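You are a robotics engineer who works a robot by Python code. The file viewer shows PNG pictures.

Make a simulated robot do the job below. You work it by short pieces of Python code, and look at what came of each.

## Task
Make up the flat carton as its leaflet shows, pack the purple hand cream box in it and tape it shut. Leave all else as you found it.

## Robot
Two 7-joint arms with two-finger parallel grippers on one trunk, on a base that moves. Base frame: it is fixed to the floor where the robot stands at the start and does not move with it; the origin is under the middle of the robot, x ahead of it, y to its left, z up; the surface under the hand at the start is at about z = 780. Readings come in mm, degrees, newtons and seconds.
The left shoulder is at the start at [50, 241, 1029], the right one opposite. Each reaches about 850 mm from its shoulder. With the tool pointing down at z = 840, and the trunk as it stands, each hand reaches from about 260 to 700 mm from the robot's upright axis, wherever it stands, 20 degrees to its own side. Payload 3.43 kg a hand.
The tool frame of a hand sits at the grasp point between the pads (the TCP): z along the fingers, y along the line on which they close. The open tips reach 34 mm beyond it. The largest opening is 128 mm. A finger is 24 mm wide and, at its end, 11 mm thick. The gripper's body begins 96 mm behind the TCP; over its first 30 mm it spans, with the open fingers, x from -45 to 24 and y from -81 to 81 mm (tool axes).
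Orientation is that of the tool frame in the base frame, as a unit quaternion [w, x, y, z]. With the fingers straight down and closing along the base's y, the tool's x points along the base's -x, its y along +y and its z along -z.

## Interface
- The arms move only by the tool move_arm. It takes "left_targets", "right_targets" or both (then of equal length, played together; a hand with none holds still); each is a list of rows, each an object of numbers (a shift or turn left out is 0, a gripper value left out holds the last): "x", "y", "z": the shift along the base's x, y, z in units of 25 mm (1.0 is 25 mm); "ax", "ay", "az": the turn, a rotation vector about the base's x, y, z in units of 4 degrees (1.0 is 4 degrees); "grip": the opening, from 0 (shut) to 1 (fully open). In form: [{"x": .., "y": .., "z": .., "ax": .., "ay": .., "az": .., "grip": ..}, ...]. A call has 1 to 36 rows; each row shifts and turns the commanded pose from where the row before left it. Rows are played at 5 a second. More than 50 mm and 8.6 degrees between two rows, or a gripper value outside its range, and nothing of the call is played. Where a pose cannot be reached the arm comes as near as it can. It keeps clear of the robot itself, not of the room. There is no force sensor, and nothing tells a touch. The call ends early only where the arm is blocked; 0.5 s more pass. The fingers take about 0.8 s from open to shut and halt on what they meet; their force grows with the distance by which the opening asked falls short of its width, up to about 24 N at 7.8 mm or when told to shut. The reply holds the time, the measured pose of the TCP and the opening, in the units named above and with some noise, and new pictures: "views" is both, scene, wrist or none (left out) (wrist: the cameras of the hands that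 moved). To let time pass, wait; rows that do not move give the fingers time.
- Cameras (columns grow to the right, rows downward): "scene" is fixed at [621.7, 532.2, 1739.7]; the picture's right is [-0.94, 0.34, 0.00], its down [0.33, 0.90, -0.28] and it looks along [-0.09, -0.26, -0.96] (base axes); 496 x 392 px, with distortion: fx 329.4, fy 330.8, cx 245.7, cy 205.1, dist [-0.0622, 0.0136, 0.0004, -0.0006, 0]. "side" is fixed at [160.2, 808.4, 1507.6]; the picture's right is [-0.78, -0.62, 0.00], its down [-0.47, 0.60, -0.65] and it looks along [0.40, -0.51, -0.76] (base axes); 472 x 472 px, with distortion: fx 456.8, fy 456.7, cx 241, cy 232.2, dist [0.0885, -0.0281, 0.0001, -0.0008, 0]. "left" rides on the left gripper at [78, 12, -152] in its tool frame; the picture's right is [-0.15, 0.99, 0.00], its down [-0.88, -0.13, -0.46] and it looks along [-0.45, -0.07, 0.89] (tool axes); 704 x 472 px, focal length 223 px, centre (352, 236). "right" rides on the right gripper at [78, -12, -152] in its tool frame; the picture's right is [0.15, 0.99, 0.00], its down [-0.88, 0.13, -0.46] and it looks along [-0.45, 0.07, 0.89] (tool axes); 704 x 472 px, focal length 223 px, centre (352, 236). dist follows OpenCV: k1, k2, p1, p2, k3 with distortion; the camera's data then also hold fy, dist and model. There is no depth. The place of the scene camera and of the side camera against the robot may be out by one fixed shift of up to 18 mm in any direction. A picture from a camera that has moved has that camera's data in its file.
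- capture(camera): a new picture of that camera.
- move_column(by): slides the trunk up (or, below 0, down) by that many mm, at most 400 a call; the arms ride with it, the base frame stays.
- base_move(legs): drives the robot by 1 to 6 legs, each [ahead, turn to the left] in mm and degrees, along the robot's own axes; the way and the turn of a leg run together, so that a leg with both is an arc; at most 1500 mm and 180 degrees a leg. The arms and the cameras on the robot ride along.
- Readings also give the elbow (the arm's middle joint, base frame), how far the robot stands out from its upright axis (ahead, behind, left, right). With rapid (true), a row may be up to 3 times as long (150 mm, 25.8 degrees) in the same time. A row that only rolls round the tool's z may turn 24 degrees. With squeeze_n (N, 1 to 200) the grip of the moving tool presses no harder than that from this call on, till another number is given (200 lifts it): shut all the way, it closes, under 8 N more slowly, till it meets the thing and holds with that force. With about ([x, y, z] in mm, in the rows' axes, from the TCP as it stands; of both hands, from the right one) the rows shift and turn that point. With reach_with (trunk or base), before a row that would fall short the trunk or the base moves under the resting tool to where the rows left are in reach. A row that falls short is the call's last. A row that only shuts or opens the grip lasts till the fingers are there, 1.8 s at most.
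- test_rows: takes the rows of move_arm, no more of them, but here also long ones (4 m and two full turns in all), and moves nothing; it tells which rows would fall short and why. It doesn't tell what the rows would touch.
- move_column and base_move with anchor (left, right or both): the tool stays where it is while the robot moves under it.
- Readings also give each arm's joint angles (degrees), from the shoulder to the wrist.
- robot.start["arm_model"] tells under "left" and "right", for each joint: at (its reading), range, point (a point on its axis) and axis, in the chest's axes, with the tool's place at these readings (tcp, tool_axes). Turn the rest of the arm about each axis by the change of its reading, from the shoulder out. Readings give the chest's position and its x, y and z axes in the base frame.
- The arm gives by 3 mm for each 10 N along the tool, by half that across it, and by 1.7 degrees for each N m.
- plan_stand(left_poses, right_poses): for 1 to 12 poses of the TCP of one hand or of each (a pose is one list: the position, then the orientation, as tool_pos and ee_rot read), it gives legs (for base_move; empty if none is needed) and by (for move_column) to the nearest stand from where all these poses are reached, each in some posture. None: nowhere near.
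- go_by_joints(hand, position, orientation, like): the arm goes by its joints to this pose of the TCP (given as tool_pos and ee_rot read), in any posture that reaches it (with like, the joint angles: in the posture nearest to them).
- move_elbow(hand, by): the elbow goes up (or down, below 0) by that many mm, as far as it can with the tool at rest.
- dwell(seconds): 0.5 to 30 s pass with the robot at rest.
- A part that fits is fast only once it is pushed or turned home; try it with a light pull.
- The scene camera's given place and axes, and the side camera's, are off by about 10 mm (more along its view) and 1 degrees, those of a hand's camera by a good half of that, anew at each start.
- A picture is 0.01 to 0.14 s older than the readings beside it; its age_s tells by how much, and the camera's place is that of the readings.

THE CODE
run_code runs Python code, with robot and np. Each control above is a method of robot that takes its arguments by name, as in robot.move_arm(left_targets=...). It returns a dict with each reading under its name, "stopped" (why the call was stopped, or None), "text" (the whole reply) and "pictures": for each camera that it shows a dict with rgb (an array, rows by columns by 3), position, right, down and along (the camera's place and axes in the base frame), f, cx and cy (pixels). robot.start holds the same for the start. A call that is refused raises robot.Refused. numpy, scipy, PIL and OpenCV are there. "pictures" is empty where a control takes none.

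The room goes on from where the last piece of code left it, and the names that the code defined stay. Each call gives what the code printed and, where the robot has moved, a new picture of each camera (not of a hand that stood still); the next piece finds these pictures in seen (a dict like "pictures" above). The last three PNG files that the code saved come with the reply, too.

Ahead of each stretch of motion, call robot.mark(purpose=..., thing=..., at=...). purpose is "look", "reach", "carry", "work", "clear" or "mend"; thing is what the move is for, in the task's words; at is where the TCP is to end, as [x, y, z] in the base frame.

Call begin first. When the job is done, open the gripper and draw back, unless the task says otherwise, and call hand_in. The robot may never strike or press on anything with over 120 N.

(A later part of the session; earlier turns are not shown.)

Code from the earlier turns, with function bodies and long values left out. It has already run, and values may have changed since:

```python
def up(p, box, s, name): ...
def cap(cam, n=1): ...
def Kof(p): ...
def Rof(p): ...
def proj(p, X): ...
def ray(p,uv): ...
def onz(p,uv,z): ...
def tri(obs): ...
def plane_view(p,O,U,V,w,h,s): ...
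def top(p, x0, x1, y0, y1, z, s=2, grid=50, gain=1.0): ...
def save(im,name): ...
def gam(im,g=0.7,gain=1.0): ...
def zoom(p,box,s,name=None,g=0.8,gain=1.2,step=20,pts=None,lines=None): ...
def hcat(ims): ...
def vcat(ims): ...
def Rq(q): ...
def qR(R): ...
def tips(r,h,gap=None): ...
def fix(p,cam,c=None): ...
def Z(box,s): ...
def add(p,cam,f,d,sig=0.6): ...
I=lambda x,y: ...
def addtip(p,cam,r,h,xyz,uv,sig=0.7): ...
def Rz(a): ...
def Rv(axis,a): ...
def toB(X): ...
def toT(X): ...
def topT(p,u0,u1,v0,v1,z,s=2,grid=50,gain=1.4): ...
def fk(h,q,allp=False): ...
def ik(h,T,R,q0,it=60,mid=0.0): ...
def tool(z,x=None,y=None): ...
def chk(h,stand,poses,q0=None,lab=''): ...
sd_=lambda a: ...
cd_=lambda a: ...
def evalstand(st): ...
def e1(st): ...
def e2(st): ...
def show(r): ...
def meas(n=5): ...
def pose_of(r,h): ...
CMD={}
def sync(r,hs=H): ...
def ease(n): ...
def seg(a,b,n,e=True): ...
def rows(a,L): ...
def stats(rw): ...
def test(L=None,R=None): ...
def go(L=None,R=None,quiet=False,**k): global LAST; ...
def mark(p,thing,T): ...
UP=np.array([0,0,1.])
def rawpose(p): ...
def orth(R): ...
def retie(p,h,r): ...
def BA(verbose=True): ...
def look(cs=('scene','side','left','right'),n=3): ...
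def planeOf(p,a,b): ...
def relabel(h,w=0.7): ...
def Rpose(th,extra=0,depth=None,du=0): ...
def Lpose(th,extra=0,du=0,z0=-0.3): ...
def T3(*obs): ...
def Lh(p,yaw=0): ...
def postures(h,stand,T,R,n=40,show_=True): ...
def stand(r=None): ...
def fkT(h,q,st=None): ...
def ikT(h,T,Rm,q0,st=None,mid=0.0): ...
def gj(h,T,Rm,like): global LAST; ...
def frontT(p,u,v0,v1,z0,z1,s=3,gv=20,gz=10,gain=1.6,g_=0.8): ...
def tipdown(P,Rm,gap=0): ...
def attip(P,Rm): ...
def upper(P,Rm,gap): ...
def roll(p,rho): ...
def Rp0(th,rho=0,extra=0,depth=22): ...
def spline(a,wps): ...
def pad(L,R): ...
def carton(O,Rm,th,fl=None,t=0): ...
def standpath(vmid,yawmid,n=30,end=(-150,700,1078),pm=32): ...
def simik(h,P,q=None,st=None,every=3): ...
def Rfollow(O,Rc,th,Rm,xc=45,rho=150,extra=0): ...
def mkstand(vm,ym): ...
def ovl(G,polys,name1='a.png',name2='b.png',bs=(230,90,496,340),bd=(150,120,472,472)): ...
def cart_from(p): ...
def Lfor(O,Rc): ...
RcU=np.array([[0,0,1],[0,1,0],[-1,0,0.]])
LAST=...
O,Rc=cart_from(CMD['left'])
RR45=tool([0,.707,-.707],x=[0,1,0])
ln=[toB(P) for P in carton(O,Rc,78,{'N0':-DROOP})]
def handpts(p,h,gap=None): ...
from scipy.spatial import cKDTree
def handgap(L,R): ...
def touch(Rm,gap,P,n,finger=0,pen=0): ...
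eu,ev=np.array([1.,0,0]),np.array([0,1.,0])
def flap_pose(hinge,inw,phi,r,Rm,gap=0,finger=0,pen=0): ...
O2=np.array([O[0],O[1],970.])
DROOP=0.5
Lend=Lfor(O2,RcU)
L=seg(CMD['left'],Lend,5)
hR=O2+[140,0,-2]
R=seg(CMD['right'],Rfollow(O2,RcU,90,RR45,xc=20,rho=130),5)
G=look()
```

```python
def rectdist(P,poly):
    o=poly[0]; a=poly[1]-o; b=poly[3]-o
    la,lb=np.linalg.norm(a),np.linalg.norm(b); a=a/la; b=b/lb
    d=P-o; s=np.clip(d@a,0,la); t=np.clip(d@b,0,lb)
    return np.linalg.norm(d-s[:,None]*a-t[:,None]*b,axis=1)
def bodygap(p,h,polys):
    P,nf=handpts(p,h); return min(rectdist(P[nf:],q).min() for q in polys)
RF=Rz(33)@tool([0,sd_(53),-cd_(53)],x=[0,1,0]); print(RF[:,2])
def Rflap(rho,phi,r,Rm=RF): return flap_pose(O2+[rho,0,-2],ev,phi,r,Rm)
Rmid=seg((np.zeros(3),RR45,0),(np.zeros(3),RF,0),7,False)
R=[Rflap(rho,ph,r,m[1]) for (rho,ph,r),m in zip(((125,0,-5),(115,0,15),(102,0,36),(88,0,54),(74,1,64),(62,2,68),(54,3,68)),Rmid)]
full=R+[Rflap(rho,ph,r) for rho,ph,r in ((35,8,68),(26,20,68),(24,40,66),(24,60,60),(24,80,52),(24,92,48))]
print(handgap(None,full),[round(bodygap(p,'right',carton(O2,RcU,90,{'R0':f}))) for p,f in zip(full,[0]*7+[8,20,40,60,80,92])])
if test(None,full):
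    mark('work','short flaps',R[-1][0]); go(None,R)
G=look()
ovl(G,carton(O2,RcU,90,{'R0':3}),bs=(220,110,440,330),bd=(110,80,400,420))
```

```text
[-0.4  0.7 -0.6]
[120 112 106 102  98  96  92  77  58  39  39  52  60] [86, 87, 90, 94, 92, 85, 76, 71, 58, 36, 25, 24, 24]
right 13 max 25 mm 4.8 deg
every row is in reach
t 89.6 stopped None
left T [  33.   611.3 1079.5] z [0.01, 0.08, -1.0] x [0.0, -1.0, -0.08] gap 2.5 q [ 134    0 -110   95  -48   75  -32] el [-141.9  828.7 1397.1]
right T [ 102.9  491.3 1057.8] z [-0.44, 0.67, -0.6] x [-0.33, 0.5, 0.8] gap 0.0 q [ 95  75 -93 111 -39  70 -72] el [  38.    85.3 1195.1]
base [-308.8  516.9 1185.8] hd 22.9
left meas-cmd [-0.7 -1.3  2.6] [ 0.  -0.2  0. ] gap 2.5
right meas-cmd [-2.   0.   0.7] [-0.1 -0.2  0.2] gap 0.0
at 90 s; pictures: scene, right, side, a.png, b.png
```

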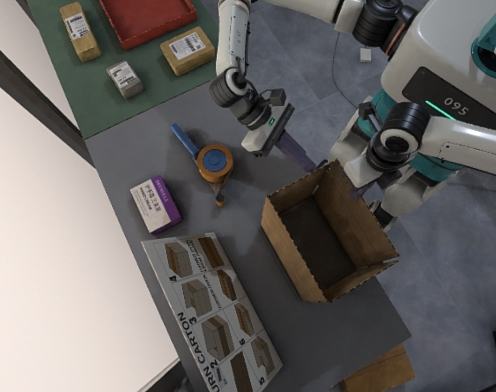

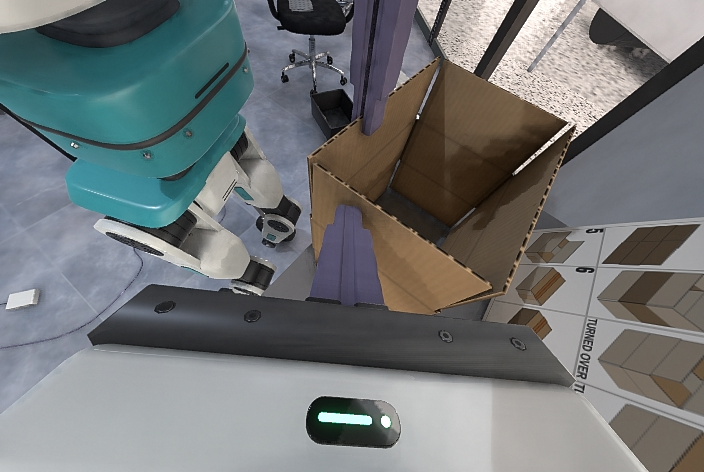

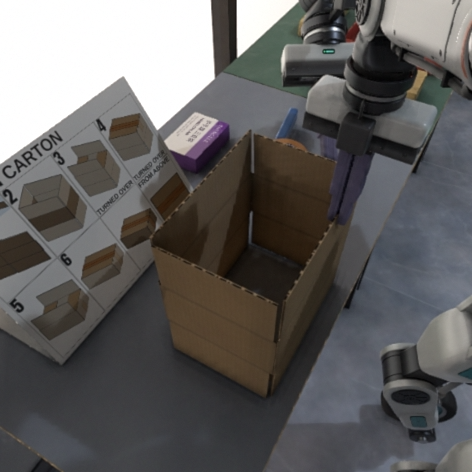

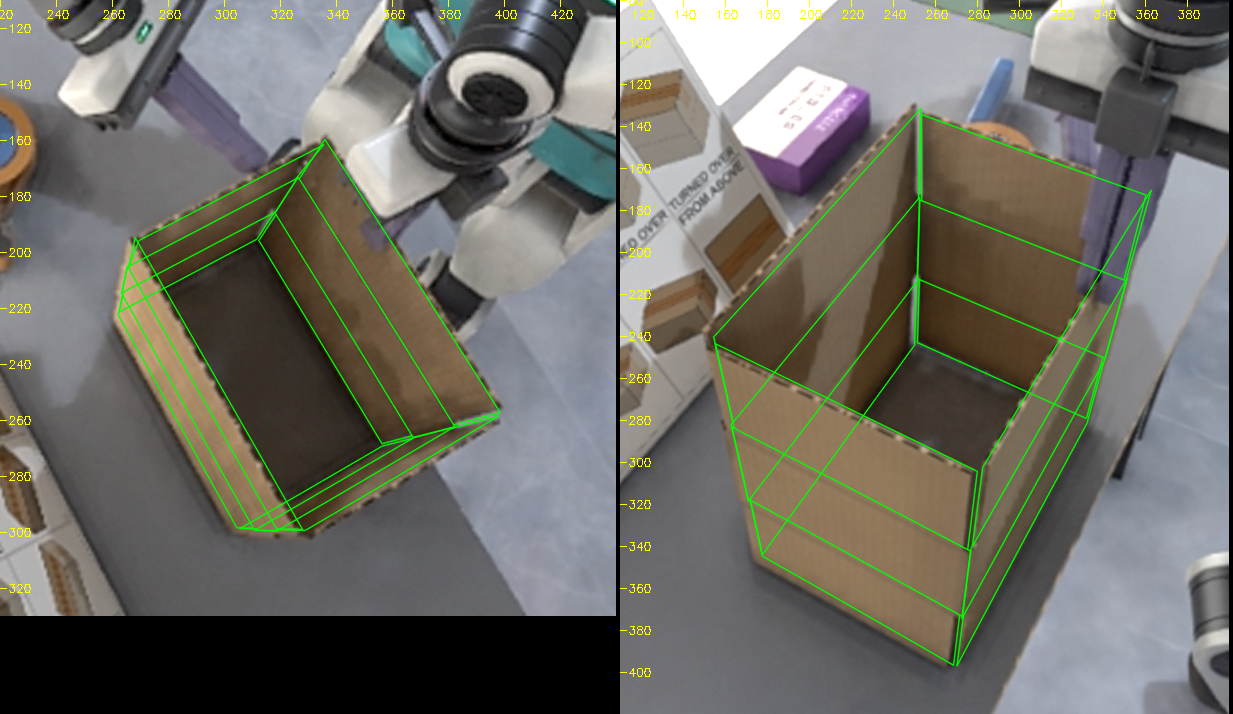

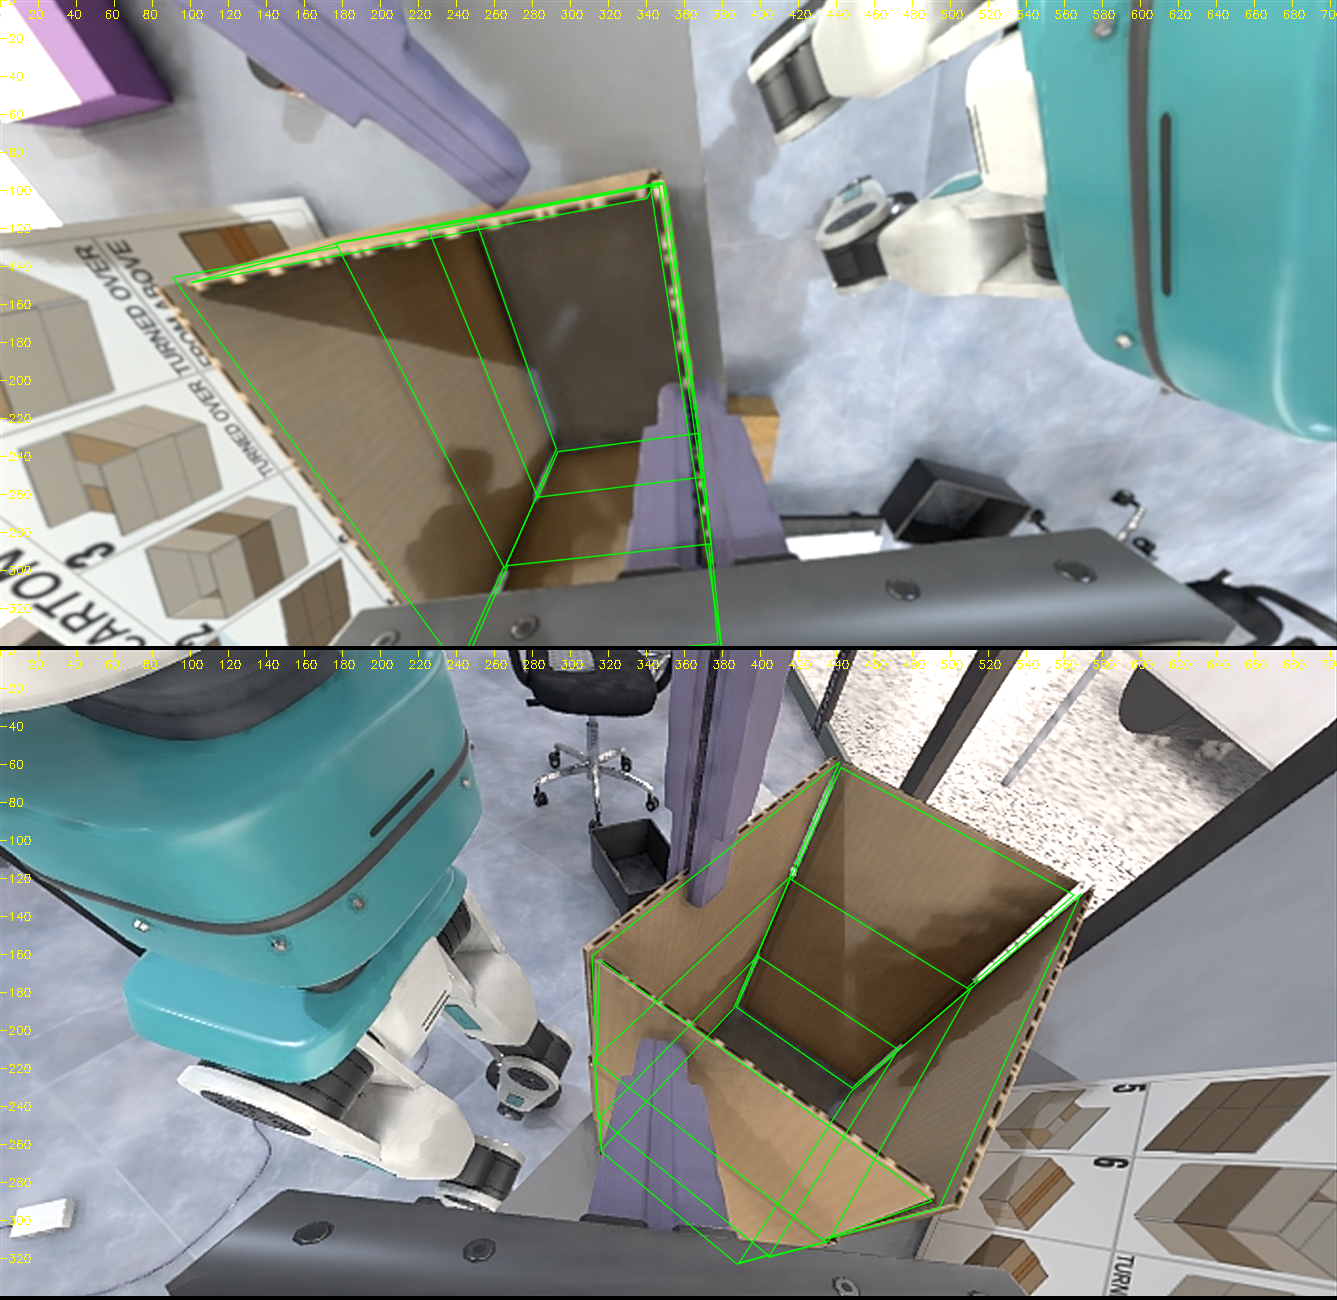

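```python
R=[Rflap(rho,ph,r) for rho,ph,r in ((42,4,70),(29,6,72),(20,9,74),(18,15,74),(18,24,73))]
mark('work','short flaps',R[-1][0]); go(None,R)
G=look()
ovl(G,carton(O2,RcU,90,{'R0':24}),bs=(220,110,440,330),bd=(110,80,400,420))
```

```text
t 91.0 stopped None
left T [  31.8  614.6 1079. ] z [0.01, 0.08, -1.0] x [-0.0, -1.0, -0.08] gap 2.7 q [ 134    0 -110   95  -48   76  -33] el [-144.5  830.4 1392. ]
right T [  69.7  519.3 1061.1] z [-0.43, 0.67, -0.61] x [-0.33, 0.51, 0.8] gap 0.0 q [ 96  73 -92 119 -41  64 -64] el [  42.4   89.5 1189.8]
base [-308.8  516.9 1179.5] hd 22.9
left meas-cmd [-1.9  1.9  2.1] [ 0.2 -0.3 -0.3] gap 2.7
right meas-cmd [ 0.8 -3.   2.2] [-0.3 -0.2  0. ] gap 0.0
at 91 s; pictures: scene, right, side, a.png, b.png
```

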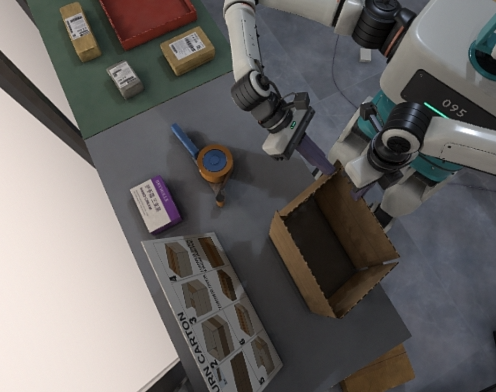

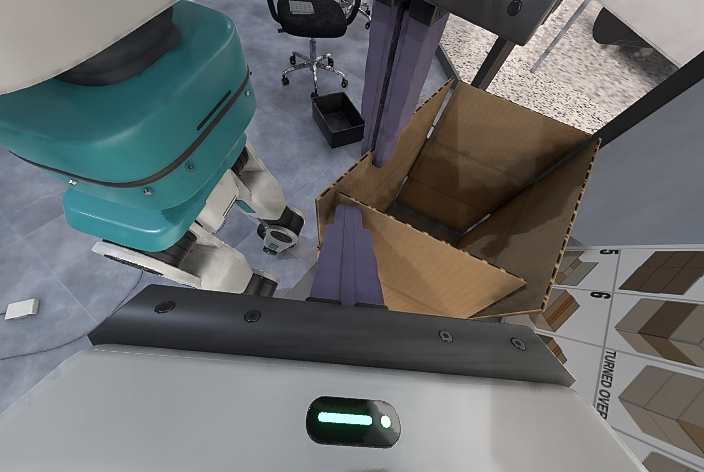

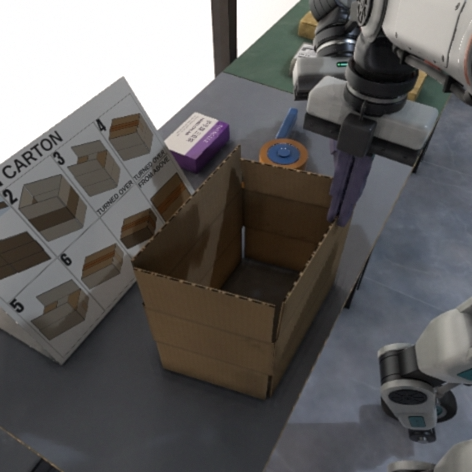

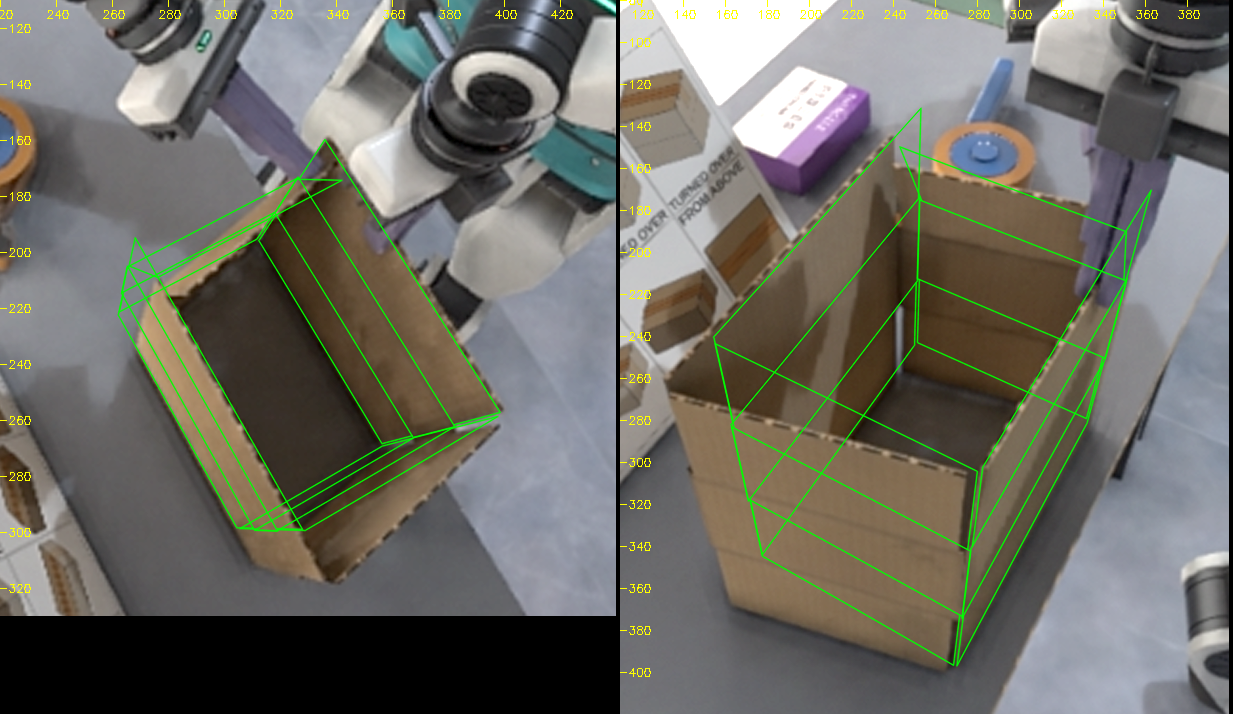

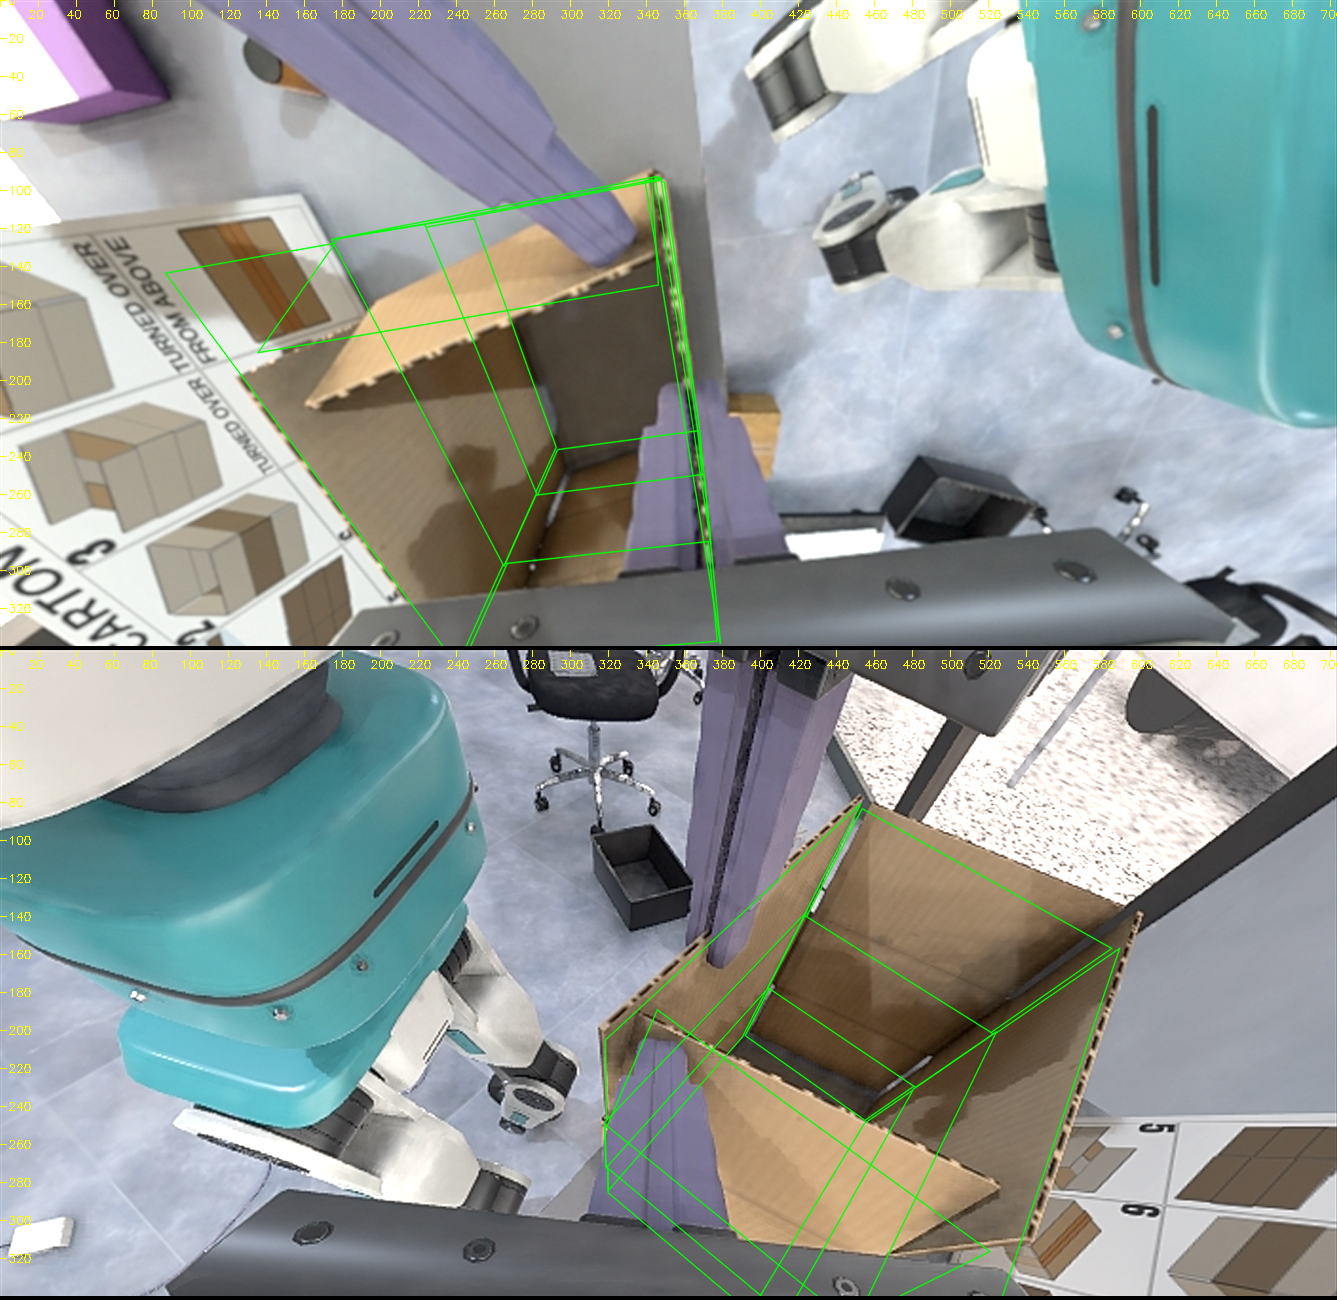

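```python
import inspect
G=look(('scene','side','left','right'),4)
ovl(G,carton(O2,RcU,103,{'R0':20}))
save(hcat([gam(G['scene']['rgb'],0.8,1.3),gam(G['side']['rgb'],0.8,1.3)]),'c.png')
```

```text
at 91 s; pictures: a.png, b.png, c.png
```

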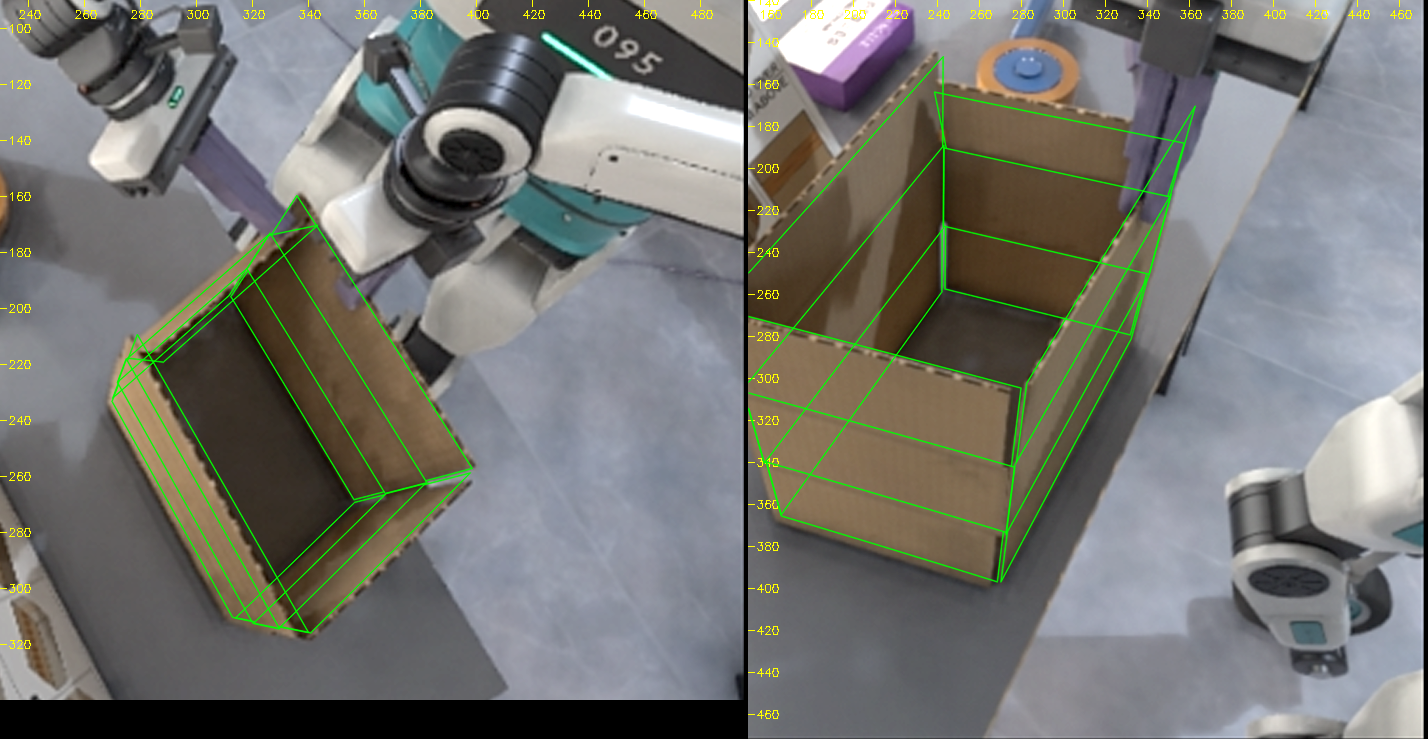

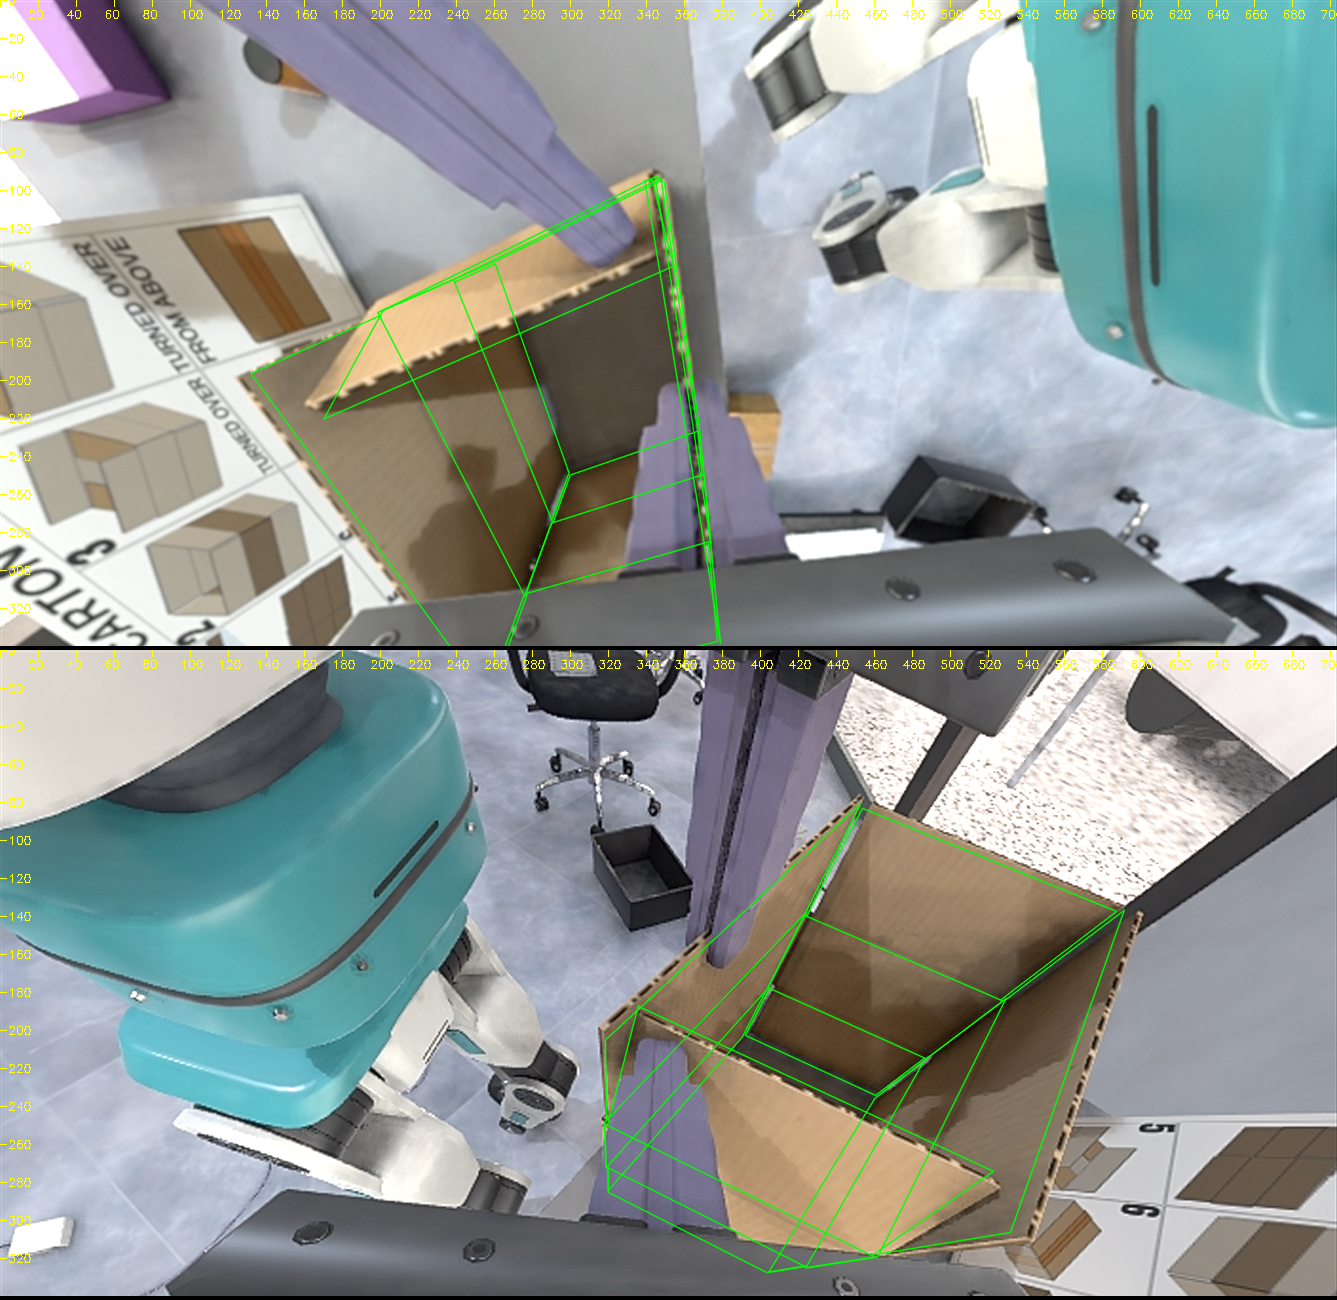

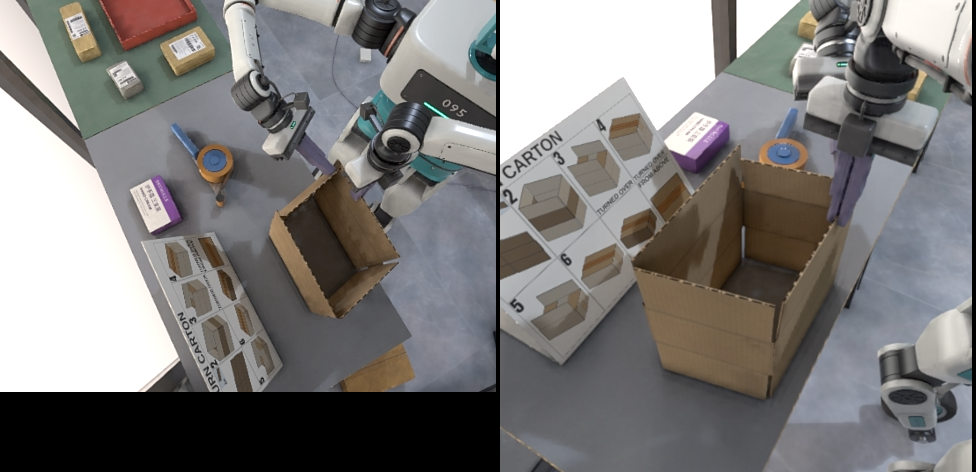

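```python
T,Rm=pose_of(LAST,'right')
pts=np.array([[x,y,34.] for x in (-11.5,11.5) for y in (-9.5,9.5)])@Rm.T+T
for th,ph in ((103,19),(90,30)):
    d=np.array([sd_(th),-cd_(th),0]); n=np.array([cd_(th),sd_(th),0]); e=n*sd_(ph)+UP*cd_(ph); no=-n*cd_(ph)+UP*sd_(ph)
    Q=pts-(O2+[0,0,-2]); print(th,np.c_[Q@d,Q@e,Q@no])
path=spline(CMD['right'],[Rflap(25,27,73)+(2,),Rflap(30,35,73)+(3,)])
print([np.round(p[0],1) for p in path]); print(handgap(None,path))
print(test(None,path))
```

```text
103 [[15.9 61.1 17.2]
 [33.8 63.2 11.1]
 [11.1 82.6 10.8]
 [29.  84.7  4.6]]
90 [[14.7 58.4 25.5]
 [30.6 63.6 16.6]
 [ 7.1 80.1 24.5]
 [23.  85.3 15.6]]
[array([  72.2,  524.1, 1058.3]), array([  75.9,  526.6, 1057.4]), array([  78.1,  530. , 1055.9]), array([  79.8,  534. , 1054. ]), array([  80.9,  536.6, 1052.7])]
[48 47 45 43 42]
right 5 max 5 mm 0.0 deg
every row is in reach
True
at 91 s; pictures: scene, side
```

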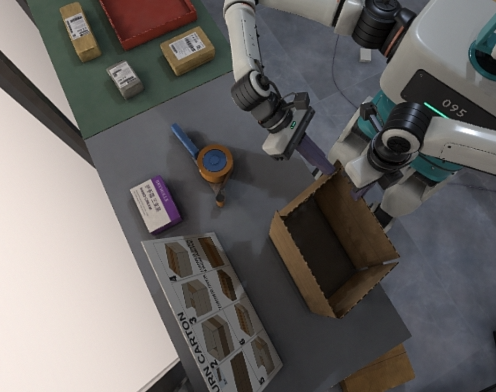

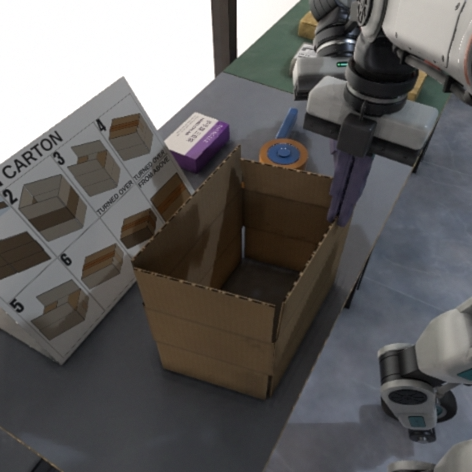

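```python
path=spline(CMD['right'],[Rflap(25,26,71)+(2,),Rflap(30,33,70)+(3,)])
mark('work','short flap of the carton',path[-1][0])
r=go(None,path)
G=look(('scene','side','left','right'),3)
ovl(G,carton(O2,RcU,92,{'R0':32}))
```

```text
t 92.2 stopped None
left T [  33.8  615.  1078.7] z [0.03, 0.08, -1.0] x [0.01, -1.0, -0.08] gap 2.6 q [ 135    0 -110   95  -48   75  -32] el [-141.8  831.1 1391. ]
right T [  76.6  532.  1054.5] z [-0.44, 0.67, -0.6] x [-0.33, 0.5, 0.8] gap 0.0 q [ 94  70 -92 116 -41  64 -66] el [  57.7  100.  1189.9]
base [-308.8  516.9 1179.5] hd 22.9
left meas-cmd [0.1 2.3 1.8] [ 0.4 -1.   0.5] gap 2.6
right meas-cmd [-4.3 -0.9  3.3] [0.  0.1 0.7] gap 0.0
at 92 s; pictures: scene, right, side, a.png, b.png
```

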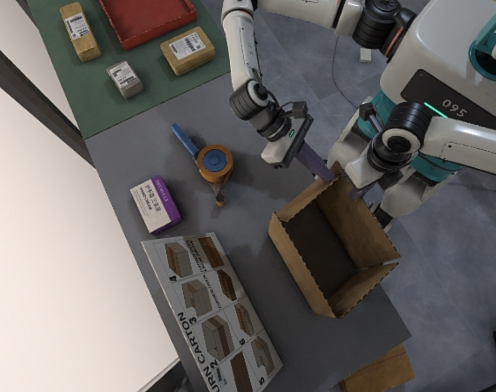

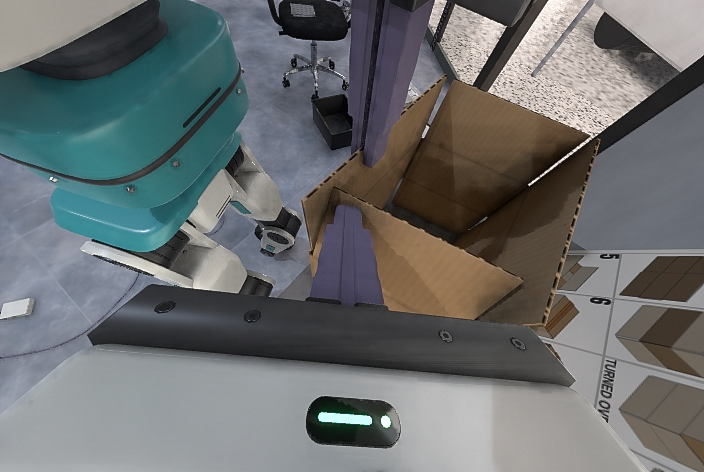

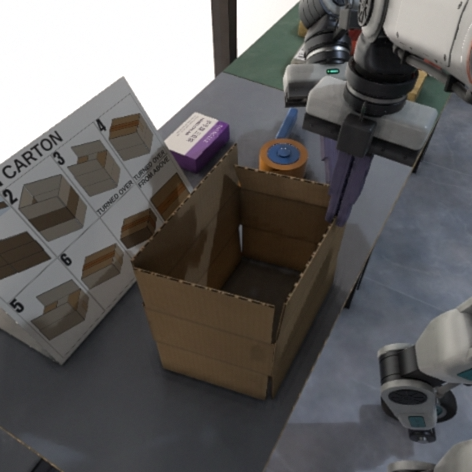

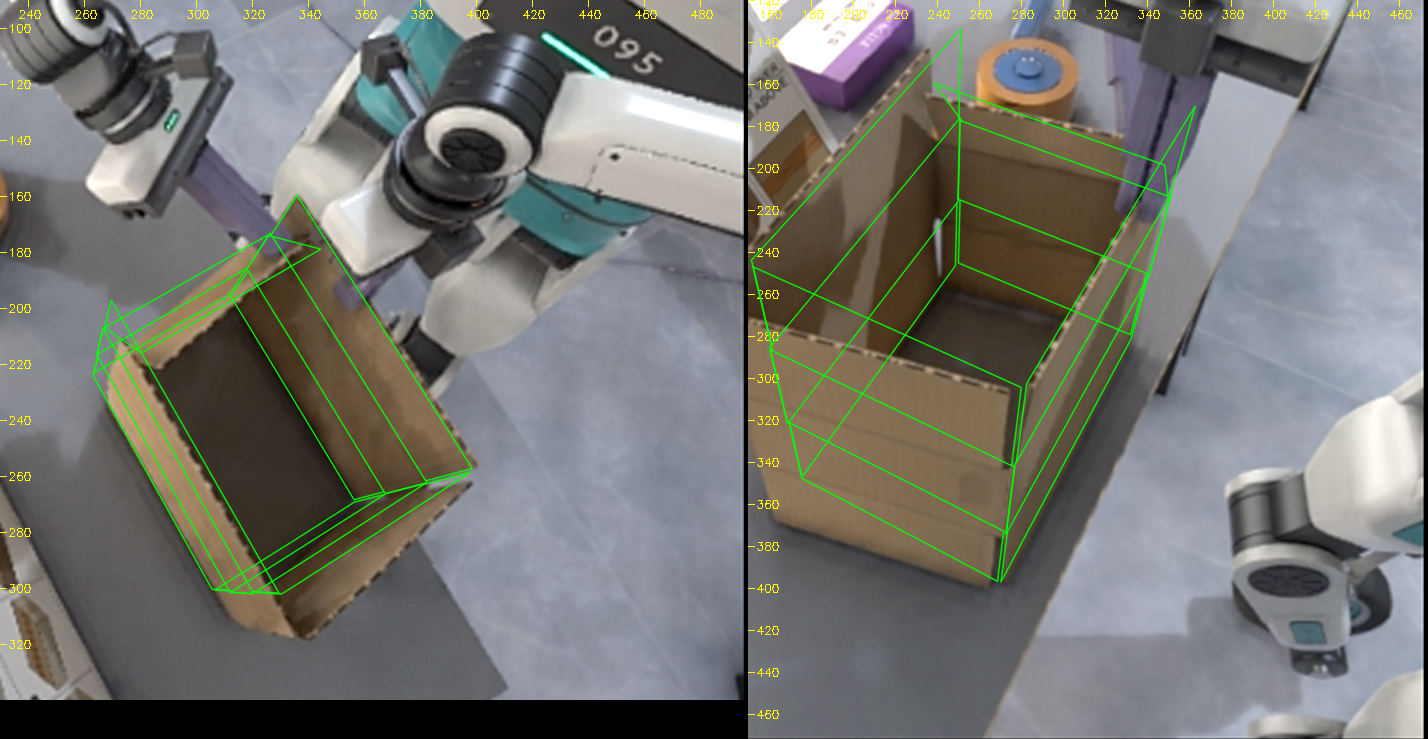

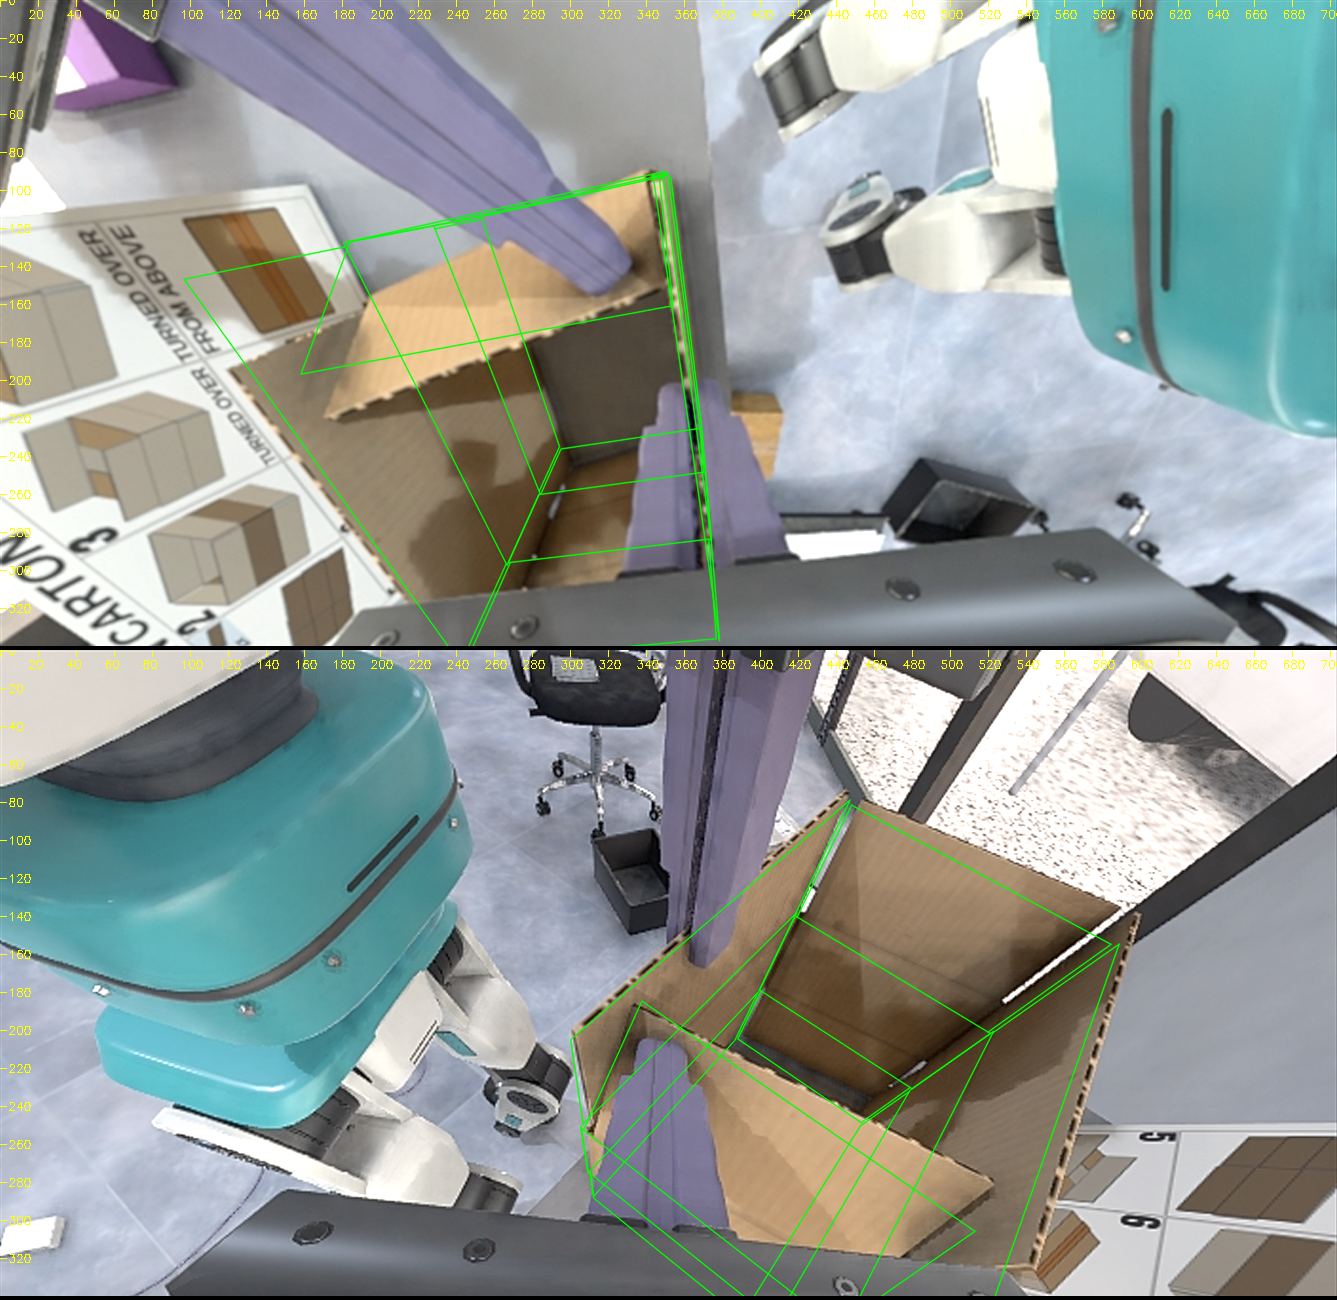

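```python
G=look(('scene','side','left','right'),6)
ln=[toB(P) for P in carton(O2,RcU,103,{'R0':28})]
save(hcat([zoom(G['side'],(120,130,370,410),3.6,gain=1.8),zoom(G['scene'],(255,150,410,330),4.5,gain=1.8)]),'a.png')
save(zoom(G['left'],(100,60,420,330),4,gain=1.6),'b.png')
save(zoom(G['right'],(280,60,620,340),4,gain=1.4),'c.png')
```

```text
at 92 s; pictures: a.png, b.png, c.png
```

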